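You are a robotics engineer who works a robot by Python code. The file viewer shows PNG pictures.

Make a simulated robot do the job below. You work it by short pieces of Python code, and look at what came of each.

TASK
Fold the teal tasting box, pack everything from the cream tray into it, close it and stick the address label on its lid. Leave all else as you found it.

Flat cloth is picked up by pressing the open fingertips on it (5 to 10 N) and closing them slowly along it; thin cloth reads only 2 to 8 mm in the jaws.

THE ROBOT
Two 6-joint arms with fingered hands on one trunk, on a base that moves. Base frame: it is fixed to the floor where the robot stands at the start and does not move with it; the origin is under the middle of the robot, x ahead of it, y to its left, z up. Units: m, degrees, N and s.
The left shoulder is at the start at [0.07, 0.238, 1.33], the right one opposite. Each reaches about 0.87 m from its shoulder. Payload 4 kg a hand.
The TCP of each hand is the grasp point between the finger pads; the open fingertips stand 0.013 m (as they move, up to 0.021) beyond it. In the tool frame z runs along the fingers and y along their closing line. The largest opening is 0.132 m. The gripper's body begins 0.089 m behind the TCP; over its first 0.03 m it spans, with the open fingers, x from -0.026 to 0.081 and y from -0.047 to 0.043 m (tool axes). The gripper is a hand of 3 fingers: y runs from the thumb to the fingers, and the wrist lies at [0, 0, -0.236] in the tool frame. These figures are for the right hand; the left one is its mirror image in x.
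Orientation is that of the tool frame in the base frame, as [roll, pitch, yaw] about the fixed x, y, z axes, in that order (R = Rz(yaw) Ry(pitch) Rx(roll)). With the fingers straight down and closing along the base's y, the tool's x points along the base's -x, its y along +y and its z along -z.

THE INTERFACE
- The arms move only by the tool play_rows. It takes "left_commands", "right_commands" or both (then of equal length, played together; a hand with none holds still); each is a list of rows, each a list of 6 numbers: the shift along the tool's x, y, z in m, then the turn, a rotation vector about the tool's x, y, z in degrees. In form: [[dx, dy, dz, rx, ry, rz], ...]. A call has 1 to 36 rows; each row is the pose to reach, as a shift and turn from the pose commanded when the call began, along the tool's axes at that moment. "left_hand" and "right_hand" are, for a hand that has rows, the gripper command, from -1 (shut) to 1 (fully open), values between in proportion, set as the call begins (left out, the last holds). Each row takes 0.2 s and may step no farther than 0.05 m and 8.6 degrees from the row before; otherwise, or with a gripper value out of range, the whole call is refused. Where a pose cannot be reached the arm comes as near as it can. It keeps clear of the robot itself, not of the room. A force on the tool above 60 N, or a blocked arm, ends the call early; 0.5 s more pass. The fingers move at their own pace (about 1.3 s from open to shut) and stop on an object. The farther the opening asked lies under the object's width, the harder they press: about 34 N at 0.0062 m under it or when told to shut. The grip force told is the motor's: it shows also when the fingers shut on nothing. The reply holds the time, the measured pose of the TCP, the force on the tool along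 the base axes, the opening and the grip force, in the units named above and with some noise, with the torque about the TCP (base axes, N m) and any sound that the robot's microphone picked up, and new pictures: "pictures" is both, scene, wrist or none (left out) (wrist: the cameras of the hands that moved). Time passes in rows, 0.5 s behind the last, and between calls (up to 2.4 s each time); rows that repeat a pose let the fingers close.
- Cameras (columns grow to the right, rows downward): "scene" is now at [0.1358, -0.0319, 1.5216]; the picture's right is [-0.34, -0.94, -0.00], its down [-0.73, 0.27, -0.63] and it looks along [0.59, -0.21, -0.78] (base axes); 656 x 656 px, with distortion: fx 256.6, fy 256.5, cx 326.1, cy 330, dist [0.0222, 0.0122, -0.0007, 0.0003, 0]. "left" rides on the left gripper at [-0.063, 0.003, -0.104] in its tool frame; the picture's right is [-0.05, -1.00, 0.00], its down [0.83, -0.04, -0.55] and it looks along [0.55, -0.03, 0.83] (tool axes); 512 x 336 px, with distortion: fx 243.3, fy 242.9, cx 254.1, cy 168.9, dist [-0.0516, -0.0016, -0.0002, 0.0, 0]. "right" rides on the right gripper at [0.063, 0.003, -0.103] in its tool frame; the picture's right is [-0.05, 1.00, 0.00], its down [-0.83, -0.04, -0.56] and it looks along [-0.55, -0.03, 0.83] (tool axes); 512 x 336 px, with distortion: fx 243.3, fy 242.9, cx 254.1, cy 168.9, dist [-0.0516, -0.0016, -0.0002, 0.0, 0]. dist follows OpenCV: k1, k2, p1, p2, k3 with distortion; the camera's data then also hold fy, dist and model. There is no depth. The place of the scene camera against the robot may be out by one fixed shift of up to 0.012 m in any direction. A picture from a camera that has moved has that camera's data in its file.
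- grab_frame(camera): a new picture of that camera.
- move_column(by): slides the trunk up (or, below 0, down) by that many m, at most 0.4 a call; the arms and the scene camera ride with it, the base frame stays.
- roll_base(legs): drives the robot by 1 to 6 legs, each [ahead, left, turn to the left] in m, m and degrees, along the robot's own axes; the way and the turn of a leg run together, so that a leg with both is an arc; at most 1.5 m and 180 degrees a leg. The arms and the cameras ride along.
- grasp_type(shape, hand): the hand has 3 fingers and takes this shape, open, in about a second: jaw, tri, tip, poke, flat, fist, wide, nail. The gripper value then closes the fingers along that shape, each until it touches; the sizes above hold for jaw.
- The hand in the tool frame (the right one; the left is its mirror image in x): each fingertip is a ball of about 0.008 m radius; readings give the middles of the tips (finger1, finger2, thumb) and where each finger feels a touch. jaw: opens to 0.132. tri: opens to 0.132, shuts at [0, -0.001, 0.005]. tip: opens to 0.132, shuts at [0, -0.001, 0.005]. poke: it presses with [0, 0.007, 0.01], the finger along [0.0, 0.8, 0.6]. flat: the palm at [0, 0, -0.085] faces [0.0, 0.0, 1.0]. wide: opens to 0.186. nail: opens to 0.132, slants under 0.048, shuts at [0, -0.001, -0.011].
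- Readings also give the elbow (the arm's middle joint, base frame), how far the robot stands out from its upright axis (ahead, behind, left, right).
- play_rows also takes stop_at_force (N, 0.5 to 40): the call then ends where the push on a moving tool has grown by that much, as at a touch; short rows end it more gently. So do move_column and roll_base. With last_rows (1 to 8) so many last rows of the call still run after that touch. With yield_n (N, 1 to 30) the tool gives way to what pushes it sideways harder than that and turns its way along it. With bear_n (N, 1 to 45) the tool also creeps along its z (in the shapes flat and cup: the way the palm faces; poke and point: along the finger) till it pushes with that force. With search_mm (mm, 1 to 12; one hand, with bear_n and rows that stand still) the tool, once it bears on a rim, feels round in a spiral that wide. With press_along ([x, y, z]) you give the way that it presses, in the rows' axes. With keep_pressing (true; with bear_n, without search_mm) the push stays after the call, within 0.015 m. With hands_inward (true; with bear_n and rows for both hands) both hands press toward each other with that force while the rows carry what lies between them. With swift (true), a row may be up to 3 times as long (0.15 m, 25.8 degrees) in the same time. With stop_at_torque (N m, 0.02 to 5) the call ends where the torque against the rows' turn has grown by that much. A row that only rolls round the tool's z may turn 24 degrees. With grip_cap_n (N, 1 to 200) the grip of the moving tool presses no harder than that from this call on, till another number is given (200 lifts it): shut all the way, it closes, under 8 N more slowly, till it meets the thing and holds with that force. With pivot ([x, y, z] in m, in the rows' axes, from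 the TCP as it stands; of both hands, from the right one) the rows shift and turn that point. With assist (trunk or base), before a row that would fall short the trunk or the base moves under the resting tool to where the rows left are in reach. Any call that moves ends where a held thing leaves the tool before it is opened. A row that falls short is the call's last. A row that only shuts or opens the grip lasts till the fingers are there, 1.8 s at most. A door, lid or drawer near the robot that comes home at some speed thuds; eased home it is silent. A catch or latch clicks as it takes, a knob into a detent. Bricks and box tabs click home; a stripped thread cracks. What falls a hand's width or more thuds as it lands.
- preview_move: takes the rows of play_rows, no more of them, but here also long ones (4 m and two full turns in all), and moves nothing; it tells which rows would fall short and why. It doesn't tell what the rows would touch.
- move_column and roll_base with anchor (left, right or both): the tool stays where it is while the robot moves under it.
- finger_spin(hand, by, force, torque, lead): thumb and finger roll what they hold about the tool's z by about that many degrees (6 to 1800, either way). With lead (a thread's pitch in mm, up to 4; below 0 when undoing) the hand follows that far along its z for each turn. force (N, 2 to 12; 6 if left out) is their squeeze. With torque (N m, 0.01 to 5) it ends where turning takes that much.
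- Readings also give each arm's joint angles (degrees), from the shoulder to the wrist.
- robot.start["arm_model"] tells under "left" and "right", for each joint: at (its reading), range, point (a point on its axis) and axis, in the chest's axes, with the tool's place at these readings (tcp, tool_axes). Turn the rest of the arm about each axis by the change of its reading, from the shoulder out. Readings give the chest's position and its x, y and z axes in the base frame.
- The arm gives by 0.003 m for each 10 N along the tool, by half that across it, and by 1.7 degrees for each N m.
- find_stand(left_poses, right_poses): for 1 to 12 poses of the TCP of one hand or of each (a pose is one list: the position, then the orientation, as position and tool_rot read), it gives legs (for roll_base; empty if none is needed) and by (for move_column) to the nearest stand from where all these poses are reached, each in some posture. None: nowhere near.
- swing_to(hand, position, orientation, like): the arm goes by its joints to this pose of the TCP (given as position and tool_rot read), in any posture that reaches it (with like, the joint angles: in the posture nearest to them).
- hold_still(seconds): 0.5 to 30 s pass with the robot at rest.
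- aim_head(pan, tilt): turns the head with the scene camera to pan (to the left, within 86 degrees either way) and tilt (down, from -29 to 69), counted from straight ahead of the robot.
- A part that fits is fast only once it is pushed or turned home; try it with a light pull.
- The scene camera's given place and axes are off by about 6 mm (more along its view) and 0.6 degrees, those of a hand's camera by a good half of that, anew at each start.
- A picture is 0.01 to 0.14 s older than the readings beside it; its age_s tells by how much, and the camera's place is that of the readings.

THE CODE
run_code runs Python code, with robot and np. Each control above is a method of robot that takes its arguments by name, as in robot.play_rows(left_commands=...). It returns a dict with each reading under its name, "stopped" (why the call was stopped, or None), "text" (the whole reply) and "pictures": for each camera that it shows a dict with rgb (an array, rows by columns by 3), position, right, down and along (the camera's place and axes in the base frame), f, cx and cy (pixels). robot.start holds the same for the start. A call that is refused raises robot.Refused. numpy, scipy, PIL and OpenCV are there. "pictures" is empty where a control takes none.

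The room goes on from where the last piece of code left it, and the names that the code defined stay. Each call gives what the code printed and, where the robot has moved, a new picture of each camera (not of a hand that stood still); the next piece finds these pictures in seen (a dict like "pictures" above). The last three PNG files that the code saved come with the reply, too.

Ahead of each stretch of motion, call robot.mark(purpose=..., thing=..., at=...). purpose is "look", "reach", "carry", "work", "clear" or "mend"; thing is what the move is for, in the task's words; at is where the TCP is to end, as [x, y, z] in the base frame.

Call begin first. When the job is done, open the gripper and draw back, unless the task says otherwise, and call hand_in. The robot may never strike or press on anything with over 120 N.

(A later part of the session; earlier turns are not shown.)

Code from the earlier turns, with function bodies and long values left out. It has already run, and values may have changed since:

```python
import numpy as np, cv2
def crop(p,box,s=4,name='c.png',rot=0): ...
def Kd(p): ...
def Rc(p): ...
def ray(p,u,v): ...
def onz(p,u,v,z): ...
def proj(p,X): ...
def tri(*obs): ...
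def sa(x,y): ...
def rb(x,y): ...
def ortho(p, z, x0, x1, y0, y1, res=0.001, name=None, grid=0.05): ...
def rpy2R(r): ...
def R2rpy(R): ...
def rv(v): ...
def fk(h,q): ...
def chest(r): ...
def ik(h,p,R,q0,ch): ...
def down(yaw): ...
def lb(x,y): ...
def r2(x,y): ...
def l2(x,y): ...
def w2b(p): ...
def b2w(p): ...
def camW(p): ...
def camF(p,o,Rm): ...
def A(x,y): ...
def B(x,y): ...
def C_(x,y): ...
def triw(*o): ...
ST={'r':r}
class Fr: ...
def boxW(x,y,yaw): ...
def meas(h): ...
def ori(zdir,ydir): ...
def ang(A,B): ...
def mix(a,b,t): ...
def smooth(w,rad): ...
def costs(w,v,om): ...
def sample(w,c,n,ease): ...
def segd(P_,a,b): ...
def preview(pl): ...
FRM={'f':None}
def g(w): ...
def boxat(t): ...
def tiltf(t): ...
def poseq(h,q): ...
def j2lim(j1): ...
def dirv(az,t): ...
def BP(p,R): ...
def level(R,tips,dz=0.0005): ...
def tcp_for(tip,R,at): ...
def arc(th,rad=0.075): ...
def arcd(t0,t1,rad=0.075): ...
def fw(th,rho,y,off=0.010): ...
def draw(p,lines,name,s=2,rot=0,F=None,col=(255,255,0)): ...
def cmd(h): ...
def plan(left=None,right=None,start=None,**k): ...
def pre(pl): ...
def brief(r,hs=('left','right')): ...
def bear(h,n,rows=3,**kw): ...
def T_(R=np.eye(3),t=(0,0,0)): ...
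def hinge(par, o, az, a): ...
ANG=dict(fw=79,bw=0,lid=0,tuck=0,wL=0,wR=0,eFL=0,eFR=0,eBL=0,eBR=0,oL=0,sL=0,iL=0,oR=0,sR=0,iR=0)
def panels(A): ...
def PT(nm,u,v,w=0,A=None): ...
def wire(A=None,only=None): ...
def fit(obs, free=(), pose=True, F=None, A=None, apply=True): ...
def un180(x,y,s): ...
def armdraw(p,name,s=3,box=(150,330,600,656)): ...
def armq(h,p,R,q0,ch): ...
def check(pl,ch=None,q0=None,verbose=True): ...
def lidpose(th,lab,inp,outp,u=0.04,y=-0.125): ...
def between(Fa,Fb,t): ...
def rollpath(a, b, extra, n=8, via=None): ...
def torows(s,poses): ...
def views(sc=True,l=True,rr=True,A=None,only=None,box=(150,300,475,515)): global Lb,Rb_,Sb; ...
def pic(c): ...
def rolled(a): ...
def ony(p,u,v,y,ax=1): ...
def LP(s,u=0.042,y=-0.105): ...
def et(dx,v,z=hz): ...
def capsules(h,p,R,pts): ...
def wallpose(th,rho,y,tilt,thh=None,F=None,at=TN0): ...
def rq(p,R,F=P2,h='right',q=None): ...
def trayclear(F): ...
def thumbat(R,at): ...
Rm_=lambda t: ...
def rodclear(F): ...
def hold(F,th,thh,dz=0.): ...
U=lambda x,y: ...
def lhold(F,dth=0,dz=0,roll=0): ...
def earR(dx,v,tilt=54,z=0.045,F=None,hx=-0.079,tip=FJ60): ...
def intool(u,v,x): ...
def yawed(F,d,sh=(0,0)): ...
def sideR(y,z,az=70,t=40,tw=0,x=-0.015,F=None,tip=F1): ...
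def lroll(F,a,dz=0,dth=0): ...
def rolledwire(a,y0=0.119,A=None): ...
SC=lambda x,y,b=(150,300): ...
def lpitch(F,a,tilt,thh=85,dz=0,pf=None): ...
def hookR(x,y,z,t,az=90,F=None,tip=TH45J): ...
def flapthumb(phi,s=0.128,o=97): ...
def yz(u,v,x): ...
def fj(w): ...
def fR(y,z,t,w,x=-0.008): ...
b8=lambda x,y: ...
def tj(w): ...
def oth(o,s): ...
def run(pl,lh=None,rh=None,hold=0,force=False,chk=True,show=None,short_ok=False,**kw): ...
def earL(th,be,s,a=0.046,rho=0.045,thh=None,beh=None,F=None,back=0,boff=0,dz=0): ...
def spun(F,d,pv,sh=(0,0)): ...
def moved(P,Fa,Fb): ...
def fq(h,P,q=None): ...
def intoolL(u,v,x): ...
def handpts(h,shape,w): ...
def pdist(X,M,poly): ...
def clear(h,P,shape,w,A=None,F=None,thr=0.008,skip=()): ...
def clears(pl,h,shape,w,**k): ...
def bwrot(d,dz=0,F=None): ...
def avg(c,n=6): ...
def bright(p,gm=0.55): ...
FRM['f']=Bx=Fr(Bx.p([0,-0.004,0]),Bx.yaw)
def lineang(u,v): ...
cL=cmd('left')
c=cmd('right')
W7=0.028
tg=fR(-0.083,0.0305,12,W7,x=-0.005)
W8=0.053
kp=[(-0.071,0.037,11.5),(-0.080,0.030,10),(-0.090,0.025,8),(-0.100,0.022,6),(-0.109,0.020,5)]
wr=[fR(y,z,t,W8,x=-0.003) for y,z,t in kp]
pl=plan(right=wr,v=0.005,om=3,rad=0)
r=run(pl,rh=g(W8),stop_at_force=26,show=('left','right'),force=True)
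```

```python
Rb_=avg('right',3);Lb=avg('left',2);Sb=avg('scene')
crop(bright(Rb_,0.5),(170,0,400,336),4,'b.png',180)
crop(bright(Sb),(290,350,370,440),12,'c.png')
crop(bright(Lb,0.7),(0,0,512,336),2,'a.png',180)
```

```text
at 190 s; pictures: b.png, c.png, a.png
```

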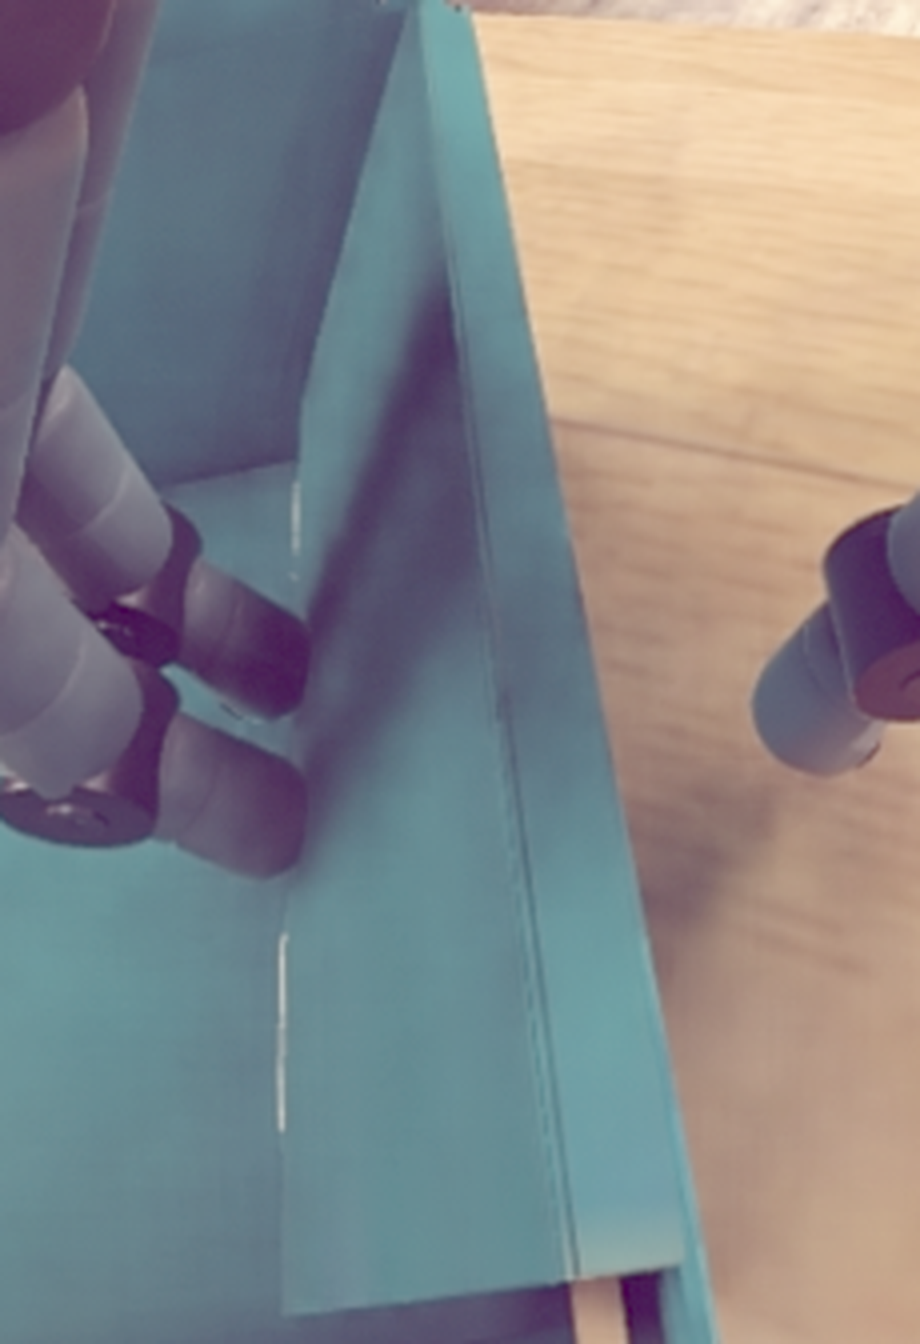

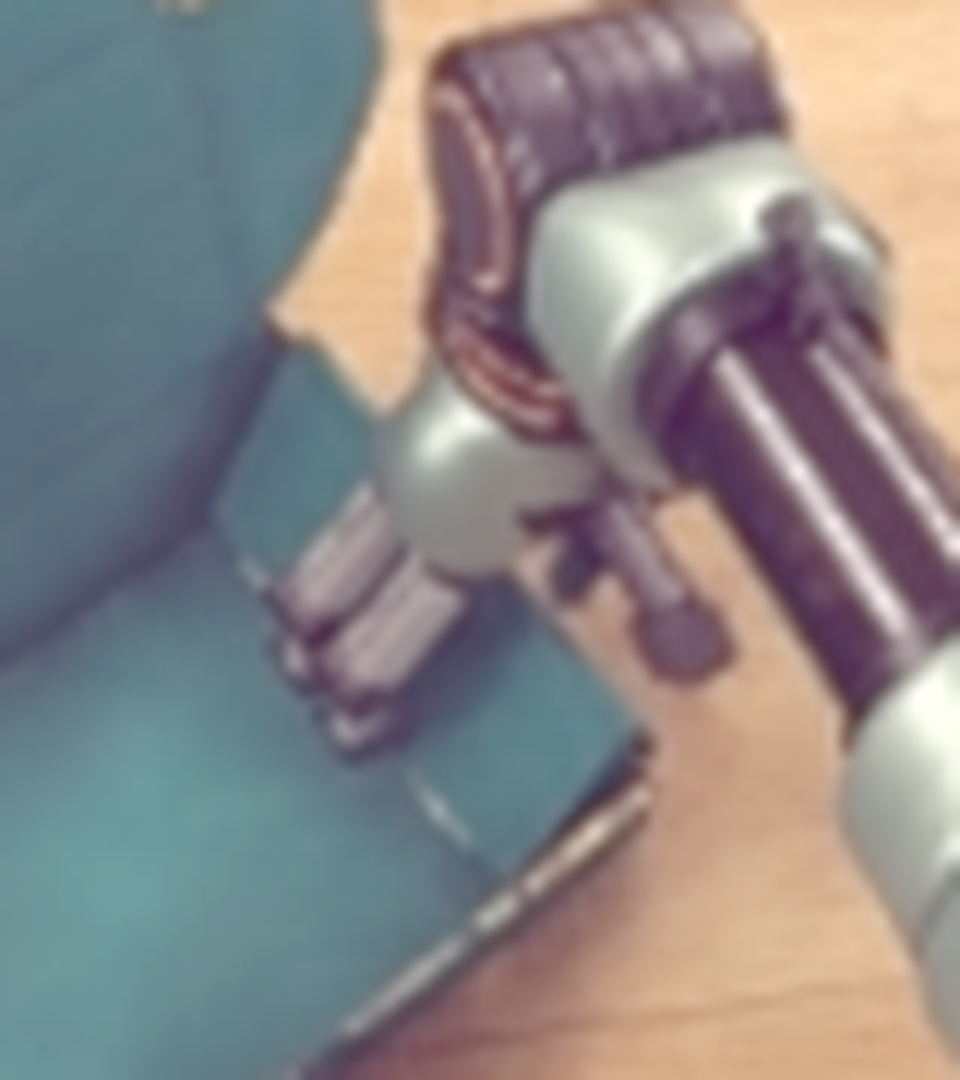

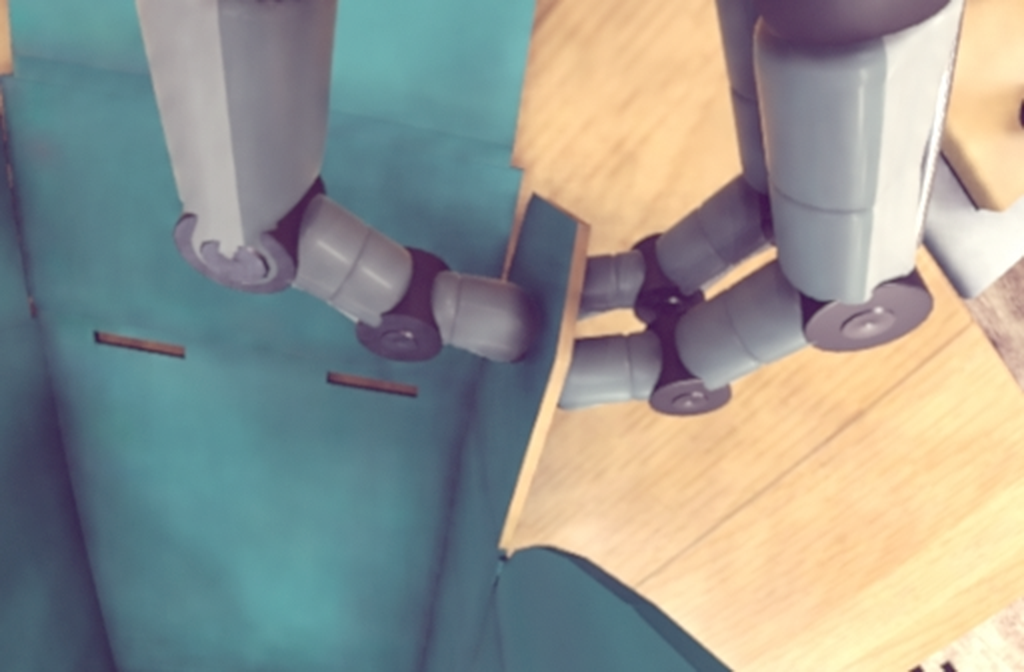

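```python
U4=lambda x,y: U(224+x/2,y/2)
S12=lambda x,y:(290+(x+.5)/12-.5,350+(y+.5)/12-.5)
ANG.update(oR=89,sR=60,iR=85,bw=86,fw=85,oL=5)
obs=[(Lb,U(140,345),'base',(-0.040,0.112)),(Lb,U(373,385),'base',(0.040,0.112)),(Lb,U(523,170),'oL',(0.074,-0.078)),
 (Rb_,U4(283,1314),'iR',(0.071,-0.070)),(Rb_,U4(302,400),'iR',(0.071,0.070)),(Rb_,U4(575,1280),'sR',(0.007,-0.073,-0.0012)),(Rb_,U4(682,1266),'sR',(0.0,-0.073,-0.0012)),(Rb_,U4(468,6),'oR',(0.074,0.078,-0.001)),
 (Sb,S12(645,790),'fw',(0.074,0.115)),(Sb,S12(650,738),'oR',(0.074,-0.078)),(Sb,S12(508,872),'iR',(0.071,-0.070)),(Sb,S12(268,315),'bw',(0.074,-0.115)),(Lb,U(505,552),'bw',(0.074,0.115))]
Bx=fit(obs,free=('oR','sR','iR','fw','bw','oL'))
views(box=(150,300,475,530))
```

```text
shift [ 0.0008 -0.0154] dyaw 5.1 {'oR': np.float64(93.8), 'sR': np.float64(36.6), 'iR': np.float64(108.3), 'fw': np.float64(84.6), 'bw': np.float64(80.2), 'oL': np.float64(3.4)} res px [2.6 2.5 0.7 1.1 0.8 0.5 0.3 1.3 1.6 2.  3.1 1.1 3.1] W [0.4844 0.0509] 30.2
at 190 s; pictures: a.png, b.png, c.png
```

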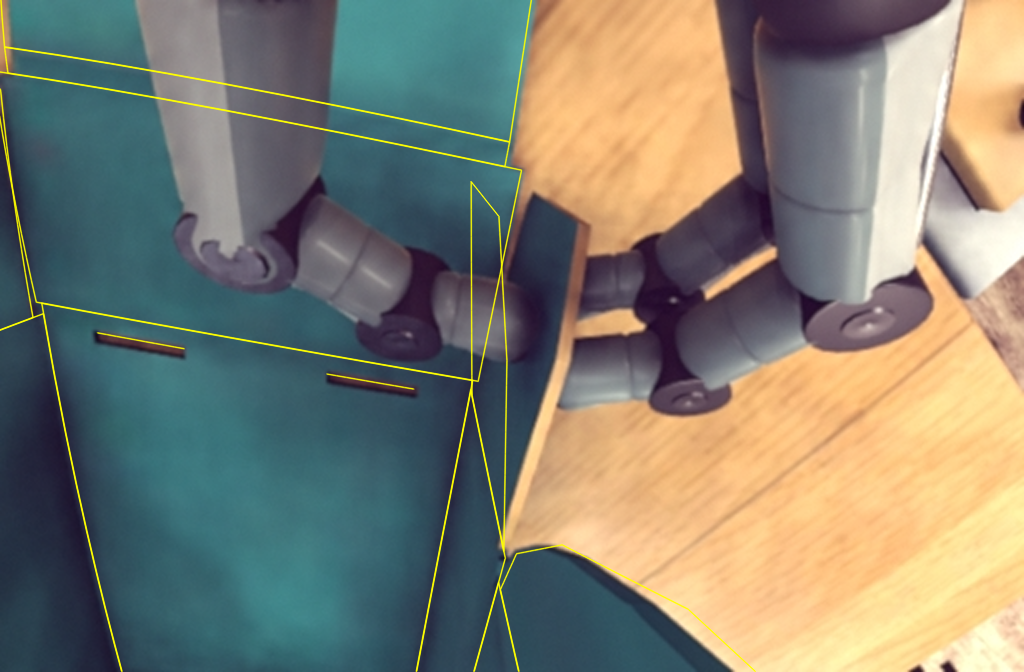

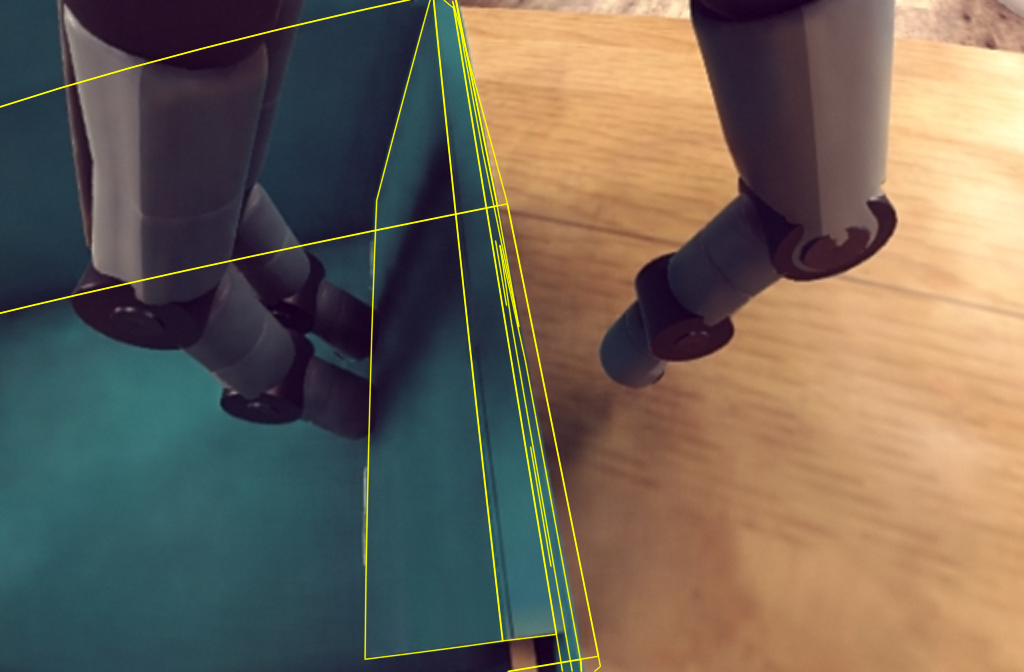

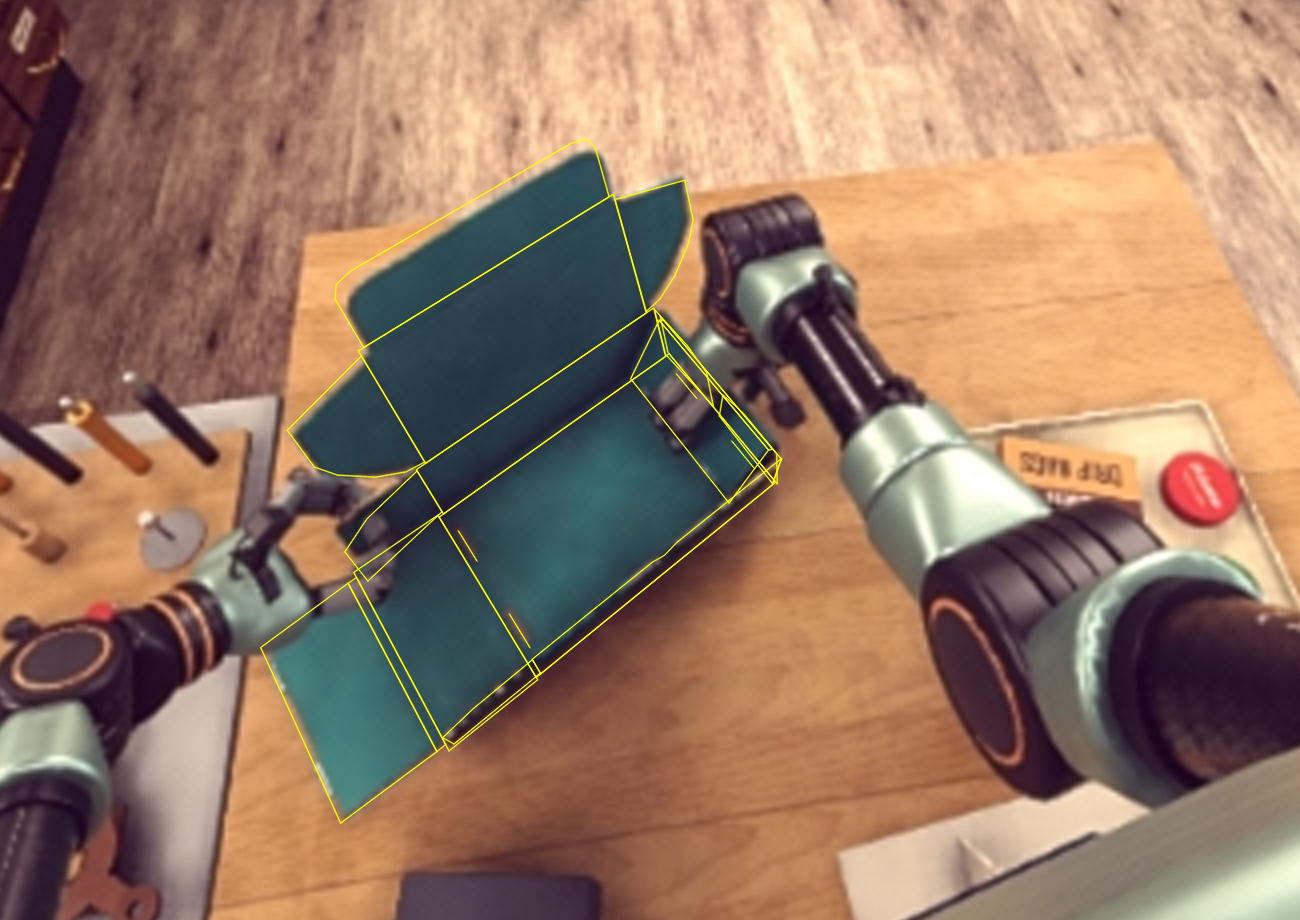

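```python
FRM['f']=Bx=Fr(Bx.p([0,-0.001,0]),Bx.yaw)
mR=meas('right');print(Bx.inv(mR[0]),Bx.inv(mR[0]+mR[1]@fj(0.064)),Bx.inv(cmd('right')[0]))
W9=0.050
tg=fR(-0.069,0.038,11,W9,x=-0.004);print(Bx.inv(tg[0]+tg[1]@tj(W9)))
mL=meas('left');cL=cmd('left');print(Bx.inv(mL[0]),Bx.inv(cL[0]))
pl=plan(right=[tg],left=[mix(cL,mL,0.8)],v=0.008,om=3,rad=0);check(pl)
robot.mark(purpose='mend',thing='right inner wall of the teal tasting box',at=tg[0].tolist())
r=run(pl,rh=g(W8),force=True);print(r['right_fingertips'])
ANG.update(oR=91,sR=45,iR=90)
views(box=(150,300,475,530))
```

```text
[-0.008  -0.115   0.0289] [-0.0042 -0.0749  0.0288] [-0.0152 -0.1265  0.0222]
[-0.004  -0.1349  0.026 ]
[0.084  0.1538 0.0457] [0.0877 0.1596 0.0448]
left 5 rows ikerr 0.000 card 0.370 rods 0.123 q [  5.   6.   0.  54.  76. -53. -20.] j2margin 16 j4min 54 |j5|max 76 |j6| 52-53 |j7|max 20
right 5 rows ikerr 0.000 card 0.072 rods 0.384 q [  19.   -5.    0.   54.    6.  -76. -108.] j2margin 4 j4min 54 |j5|max 6 |j6| 73-76 |j7|max 108
left p [0.0839 0.1542 0.046 ] F [-1.4 -0.5  1.6] w 0.0018 g 30.1 tips [[0.0944, 0.1583, 0.0631], [0.0921, 0.1728, 0.0423], [0.0779, 0.1652, 0.053]]
   touch [[0.0898, 0.1584, 0.0632], [0.0869, 0.1725, 0.0444], [0.0851, 0.1618, 0.0456]]
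right p [-0.0024 -0.1036  0.0379] F [0.7 0.9 0.6] w 0.0466 g 0.1 tips [[-0.0153, -0.0712, 0.0392], [0.0094, -0.0782, 0.0384], [-0.0028, -0.1355, 0.0277]]
   touch [None, [0.0103, -0.0833, 0.0344], None]
   stops so far : 1, the hardest at 61 N
[[0.0127, 0.032, 0.005], [-0.0119, 0.0249, 0.0044], [0.0004, -0.0333, 0.0039]]
at 192 s; pictures: scene, right, a.png, b.png, c.png
```

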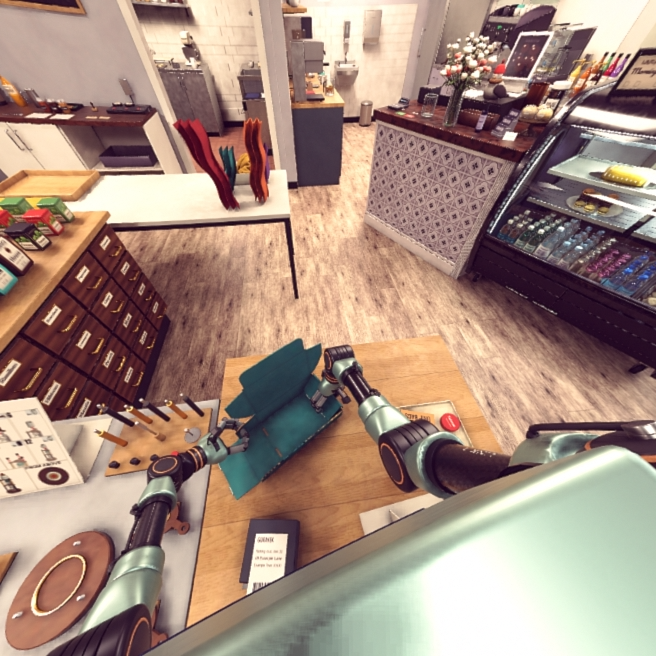

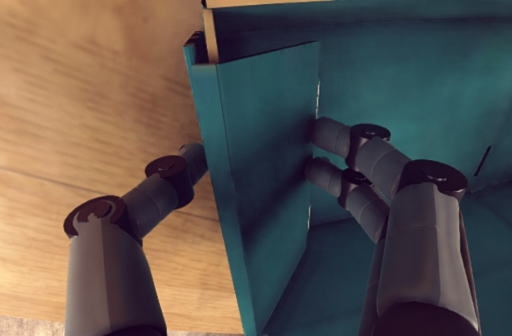

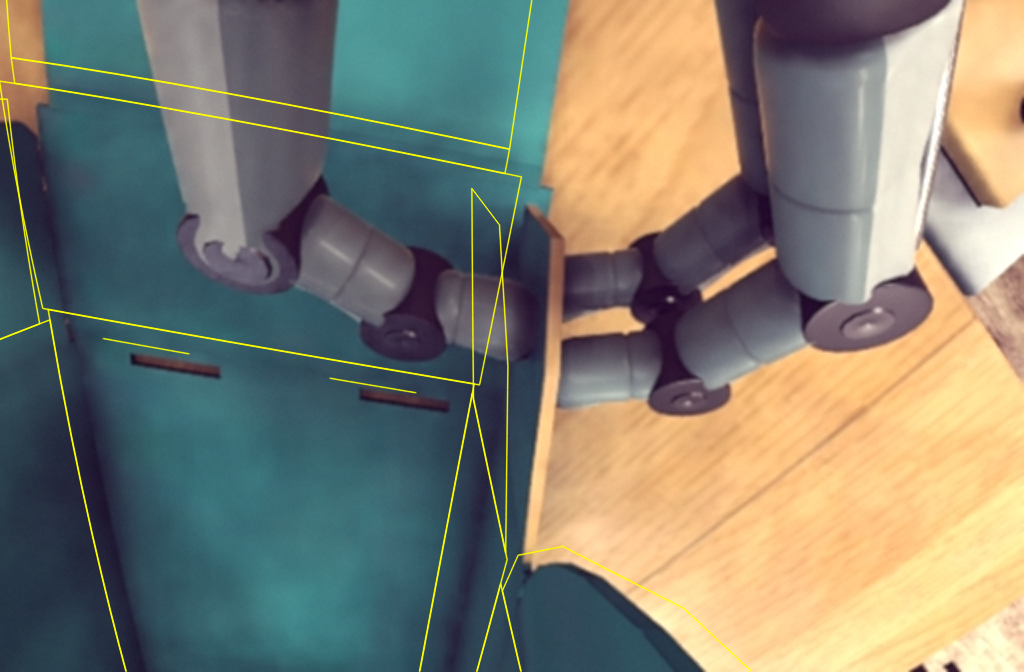

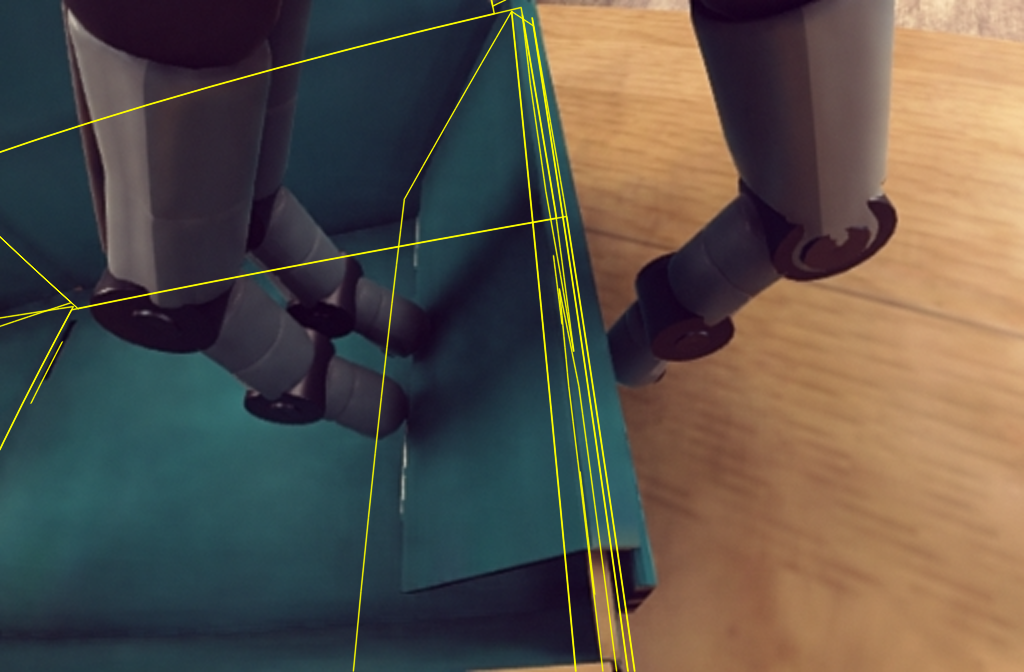

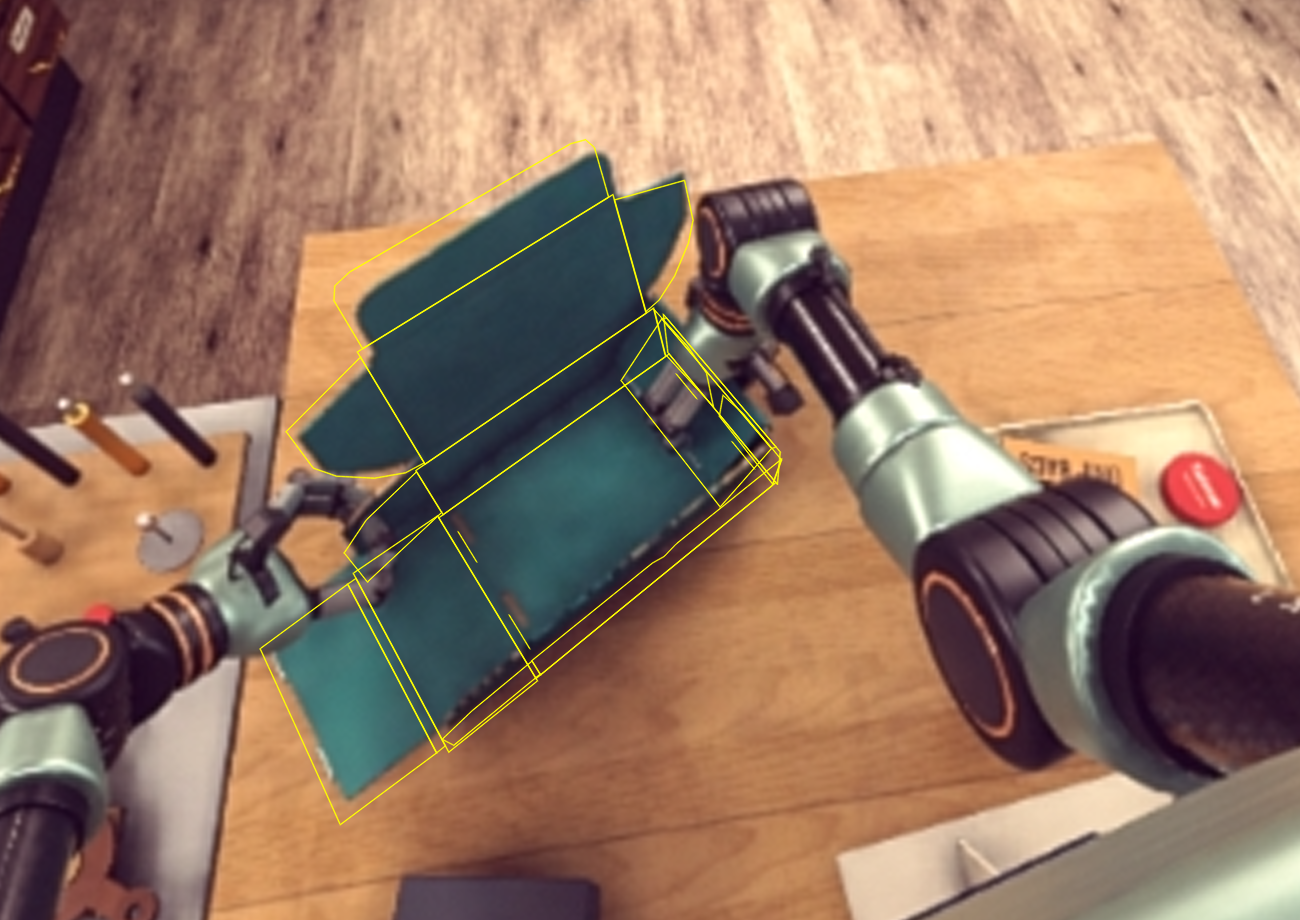

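```python
obs=[(Lb,U(176,366),'base',(-0.040,0.112)),(Lb,U(404,400),'base',(0.040,0.112)),(Lb,U(553,187),'oL',(0.074,-0.078)),(Lb,U(38,104),'oL',(0.074,0.078)),
 (Rb_,U(405,592),'iR',(0.071,-0.070)),(Rb_,U(420,180),'iR',(0.071,0.070)),(Rb_,U(592,547),'sR',(0.007,-0.073,-0.0012)),(Rb_,U(641,545),'sR',(0.0,-0.073,-0.0012)),(Rb_,U(655,585),'oR',(0.074,-0.078,-0.001)),
 (Rb_,U(612,662),'fw',(0.074,0.115)),(Lb,U(528,570),'bw',(0.074,0.115)),(Sb,SC(682,173),'wR',(0.064,0.118)),(Sb,SC(303,442),'wL',(0.064,-0.118))]
Bx=fit(obs,free=('oR','sR','iR','fw','bw','oL'))
ANG['eBL']=0
views(box=(150,300,475,530));brief(ST['r'])
```

```text
shift [ 0.0142 -0.0011] dyaw 0.9 {'oR': np.float64(90.4), 'sR': np.float64(55.6), 'iR': np.float64(85.3), 'fw': np.float64(83.6), 'bw': np.float64(86.1), 'oL': np.float64(2.5)} res px [5.1 4.5 2.4 4.7 1.6 2.7 1.7 1.1 3.4 6.  2.5 1.8 3.5] W [0.4977 0.0562] 31.1
left p [0.0721 0.1542 0.046 ] F [-1.4 -0.5  1.6] w 0.0018 g 30.1 tips [[0.0827, 0.1581, 0.0631], [0.0806, 0.1726, 0.0423], [0.0662, 0.1652, 0.053]]
   touch [[0.0781, 0.1583, 0.0632], [0.0754, 0.1724, 0.0444], [0.0734, 0.1618, 0.0456]]
right p [-0.0183 -0.1022  0.0379] F [0.7 0.9 0.6] w 0.0466 g 0.1 tips [[-0.0306, -0.0697, 0.0392], [-0.0061, -0.077, 0.0384], [-0.0191, -0.1341, 0.0277]]
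   touch [None, [-0.0052, -0.0821, 0.0344], None]
   stops so far : 1, the hardest at 61 N
at 193 s; pictures: a.png, b.png, c.png
```

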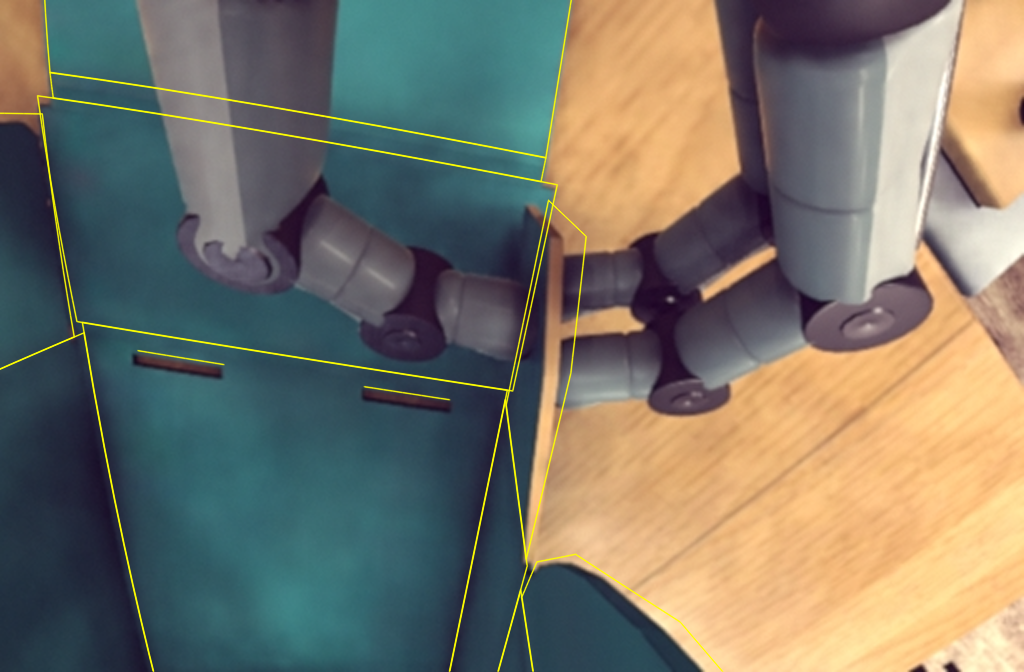

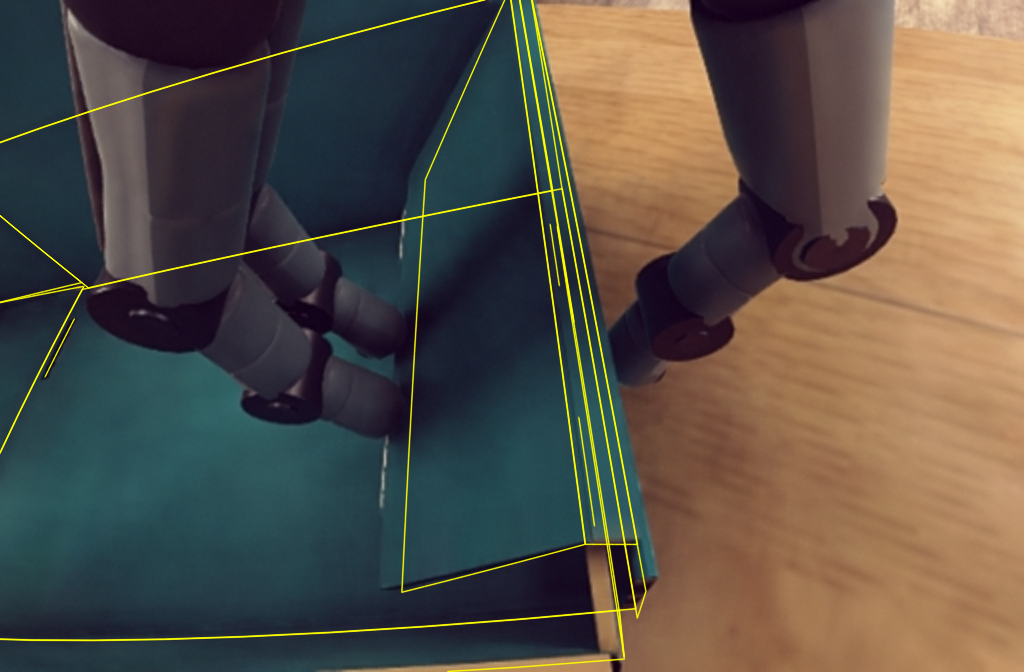

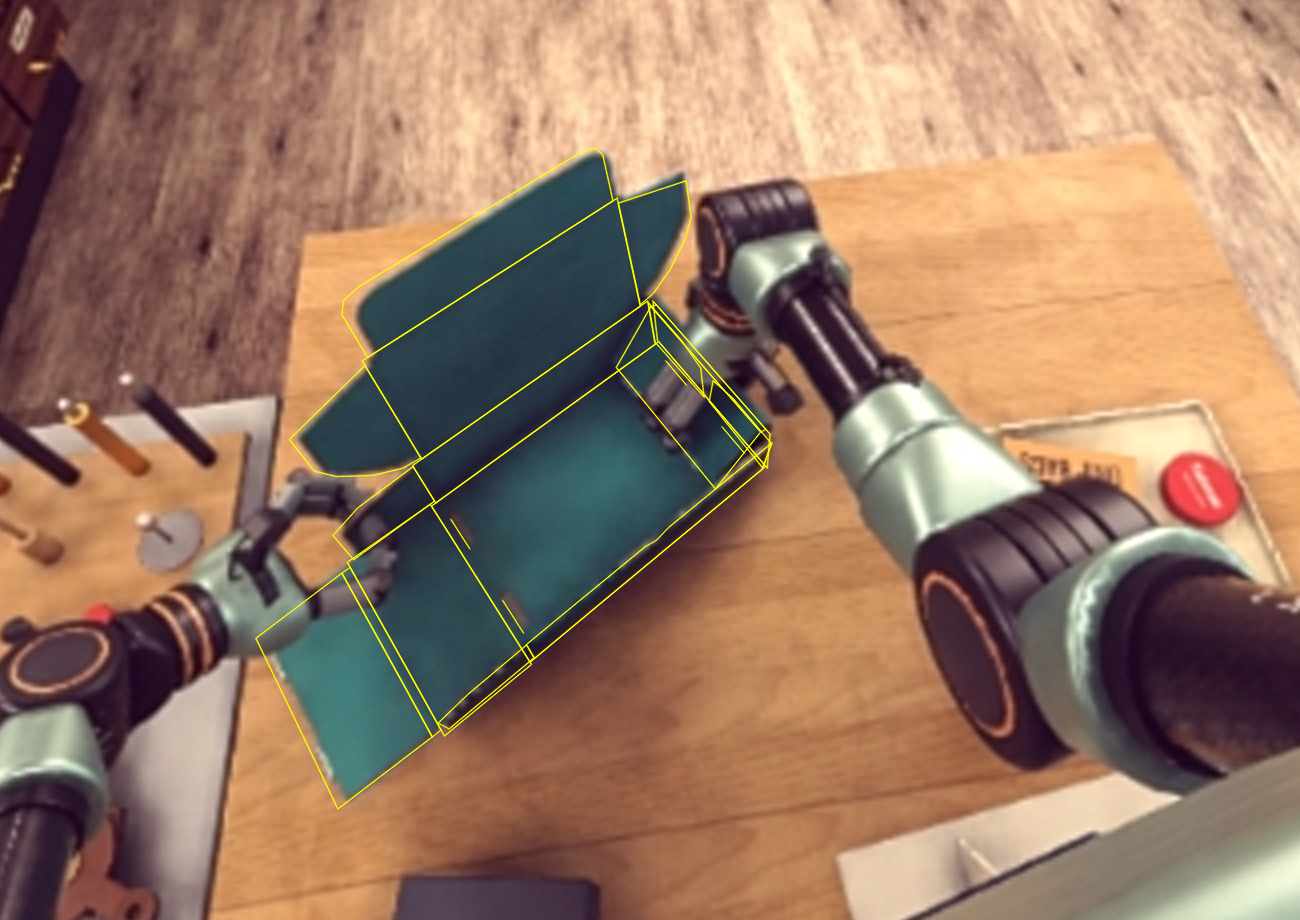

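```python
robot.mark(purpose='reach',thing='front and back walls of the teal tasting box',at=Bx.p([0,0.11,0.05]).tolist())
r=robot.grasp_type(shape='wide',hand='left');ST['r']=r;brief(r);print(r['left_fingertips'])
views(rr=False,box=(150,300,475,530))
```

```text
left p [0.0716 0.155  0.0454] F [0.6 0.3 0.3] w 0.1803 g 0.0 tips [[0.1647, 0.1702, 0.0673], [0.1641, 0.1829, 0.0454], [-0.0245, 0.1489, 0.0455]]
right p [-0.0179 -0.1021  0.0375] F [0.7 0.5 0.5] w 0.0516 g 0.0 tips [[-0.0292, -0.068, 0.0389], [-0.0053, -0.067, 0.0392], [-0.0188, -0.134, 0.0273]]
   touch [[-0.028, -0.0725, 0.0342], None, None]
   stops so far : 1, the hardest at 61 N
[[-0.0129, 0.0956, -0.0088], [0.0124, 0.0956, -0.0072], [-0.0002, -0.0956, -0.0112]]
at 194 s; pictures: scene, left, a.png, c.png
```

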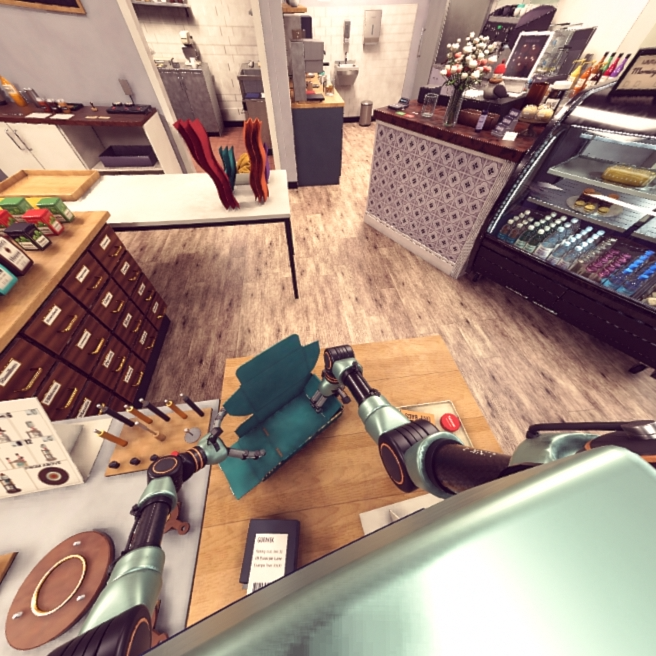

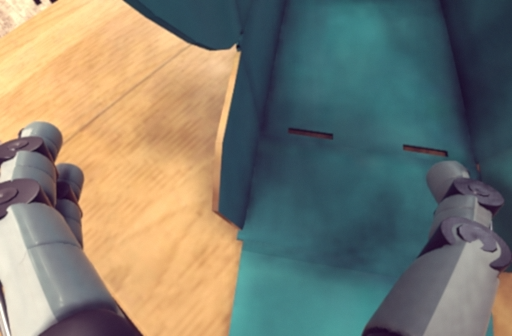

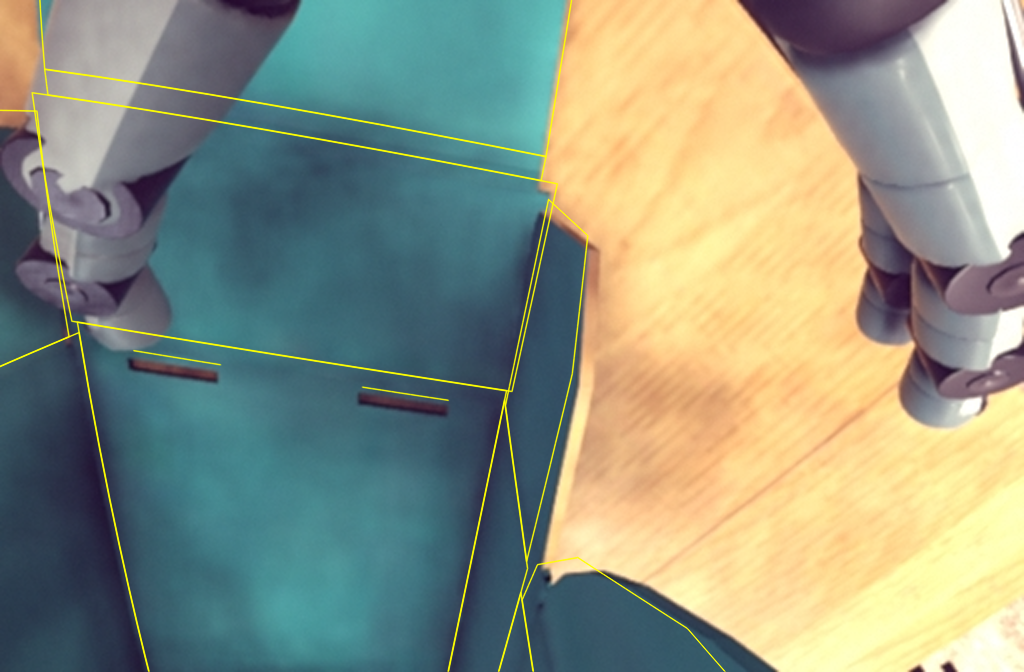

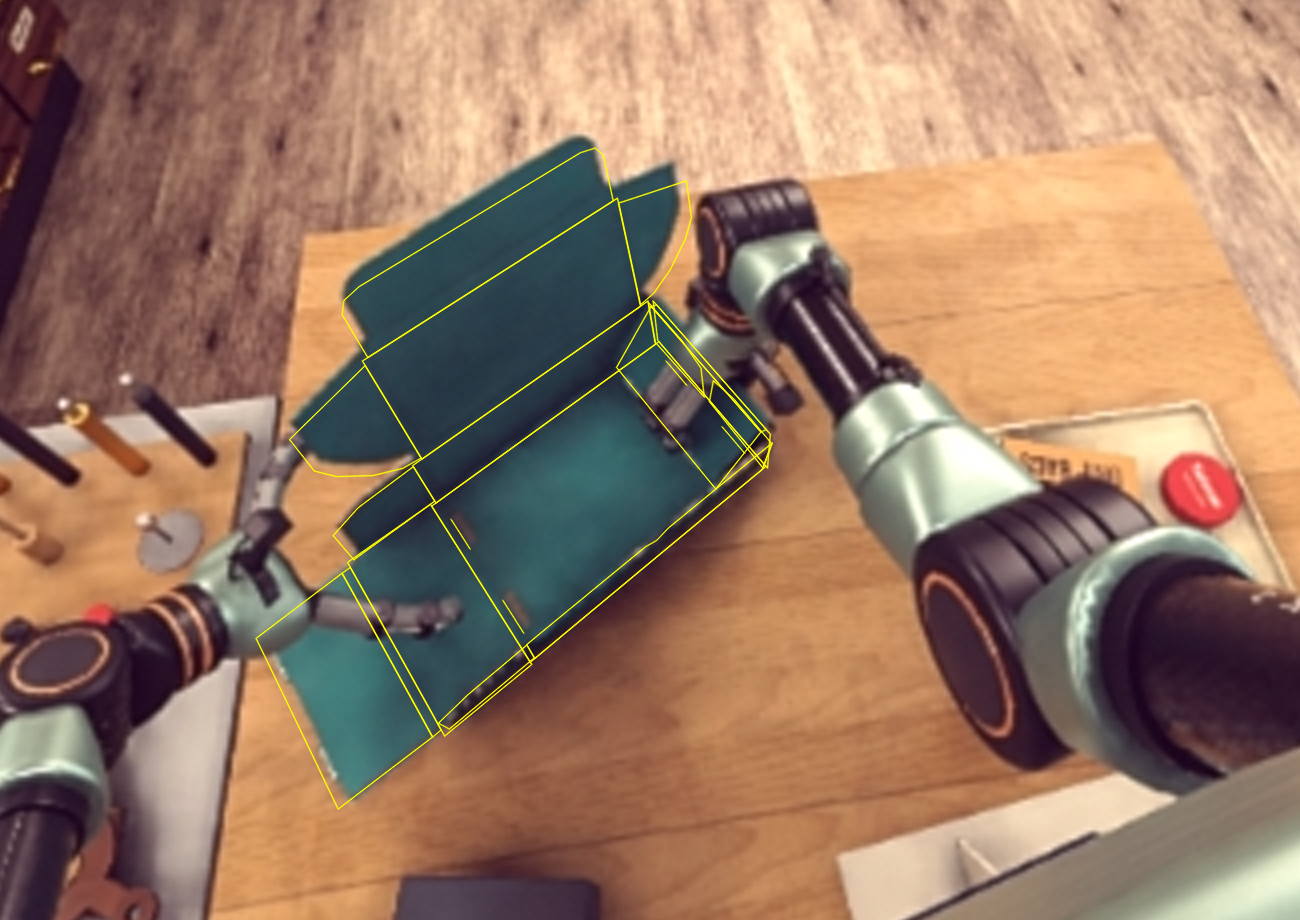

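```python
pm,Rm=meas('left')
print('thumb',intoolL(66,285,-0.009),intoolL(72,188,-0.012),'finger',intoolL(990,376,-0.021),intoolL(1005,278,-0.024))
_hp=handpts
def handpts(h,shape,w):
    if shape!='wide': return _hp(h,shape,w)
    P_,N_=_hp(h,'jaw',0.132);t=w/2+0.008;ch_=[(t,np.interp(w,[.132,.186],[.005,-.011]),.008),(np.interp(w,[.132,.186],[.074,.096]),np.interp(w,[.132,.186],[-.014,-.03]),.0105),(np.interp(w,[.132,.186],[.068,.078]),np.interp(w,[.132,.186],[-.048,-.06]),.013),(.028,-.112,.015)];i=0
    for nm,x,s in(('f1',.012,1),('f2',-.012,1),('th',0,-1)):
        for k,(a,b) in enumerate(zip(ch_,ch_[1:])):
            for u in np.linspace(0,1,4 if k<2 else 7)[:-1]:
                v=np.array(a)*(1-u)+np.array(b)*u;P_[i]=[x,s*v[0],v[1],v[2]];i+=1
    return P_,N_
FRM['f']=Bx=Fr(Bx.p([0,-0.0015,0]),Bx.yaw);ANG.update(bw=82,fw=83.5,eBL=0,eFL=0)
def spanL(x,y,z,t=65,F=None): 
    F=F or FRM['f'];return F.p([x,y,z]),F.R@ori(dirv(-90,t),[1,0,0])
cL=cmd('left')
wl=[mix((Bx.p([0.05,0.19,0.07]),cL[1]),(Bx.p([0.05,0.19,0.07]),spanL(0,0,0)[1]),0.5),spanL(0.004,0.205,0.08),spanL(0.001,0.195,0.062),spanL(0.001,0.17,0.052)]
pl=plan(left=wl,v=0.025,om=6,rad=0.012);check(pl);print(pre(pl));clears(pl,'left','wide',0.186,thr=0.012)
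print(fq('left',spanL(0.001,0.1,0.043)));print(clear('left',spanL(0.001,0.102,0.043),'wide',0.156,A=dict(ANG,bw=90,fw=90,eBL=35,eFL=35),thr=0.012))
```

```text
thumb [-0.009  -0.0916 -0.031 ] [-0.012  -0.066  -0.0588] finger [-0.021   0.0868 -0.0304] [-0.024   0.063  -0.0597]
left 7 rows ikerr 0.000 card 0.377 rods 0.130 q [  0.   9.   0.  53.  87. -66. -30.] j2margin 17 j4min 53 |j5|max 89 |j6| 55-67 |j7|max 30
[]
  row 6 eFL-th0 8, eBL-f20t 11
  row 7 eFL-th0 4, eBL-f10 7
q [  6.   2.   0.  45.  82. -61. -32.] e 0.000 card 0.339 rod 0.179 jm 11
fw-th0 -3, bw-f21 -3, eFL-th0 -3, eBL-f21 -3, lid-f21 7, wL-f21 3
at 194 s; pictures: scene
```

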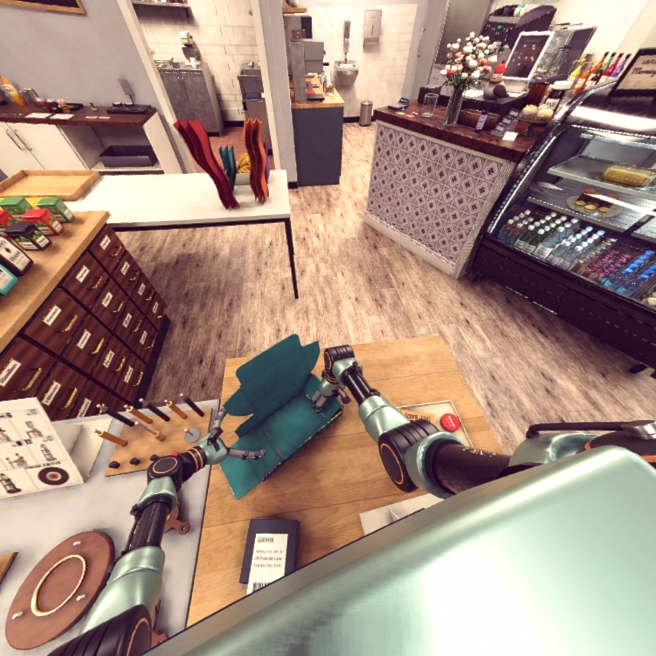

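```python
import inspect
views(box=(150,300,475,530))
brief(ST['r'])
```

```text
left p [0.0716 0.1565 0.0454] F [0.6 0.3 0.3] w 0.1803 g 0.0 tips [[0.1647, 0.1717, 0.0673], [0.1641, 0.1844, 0.0454], [-0.0245, 0.1504, 0.0455]]
right p [-0.0179 -0.1006  0.0375] F [0.7 0.5 0.5] w 0.0516 g 0.0 tips [[-0.0292, -0.0665, 0.0389], [-0.0053, -0.0655, 0.0392], [-0.0188, -0.1325, 0.0273]]
   touch [[-0.028, -0.071, 0.0342], None, None]
   stops so far : 1, the hardest at 61 N
at 194 s; pictures: a.png, b.png, c.png
```

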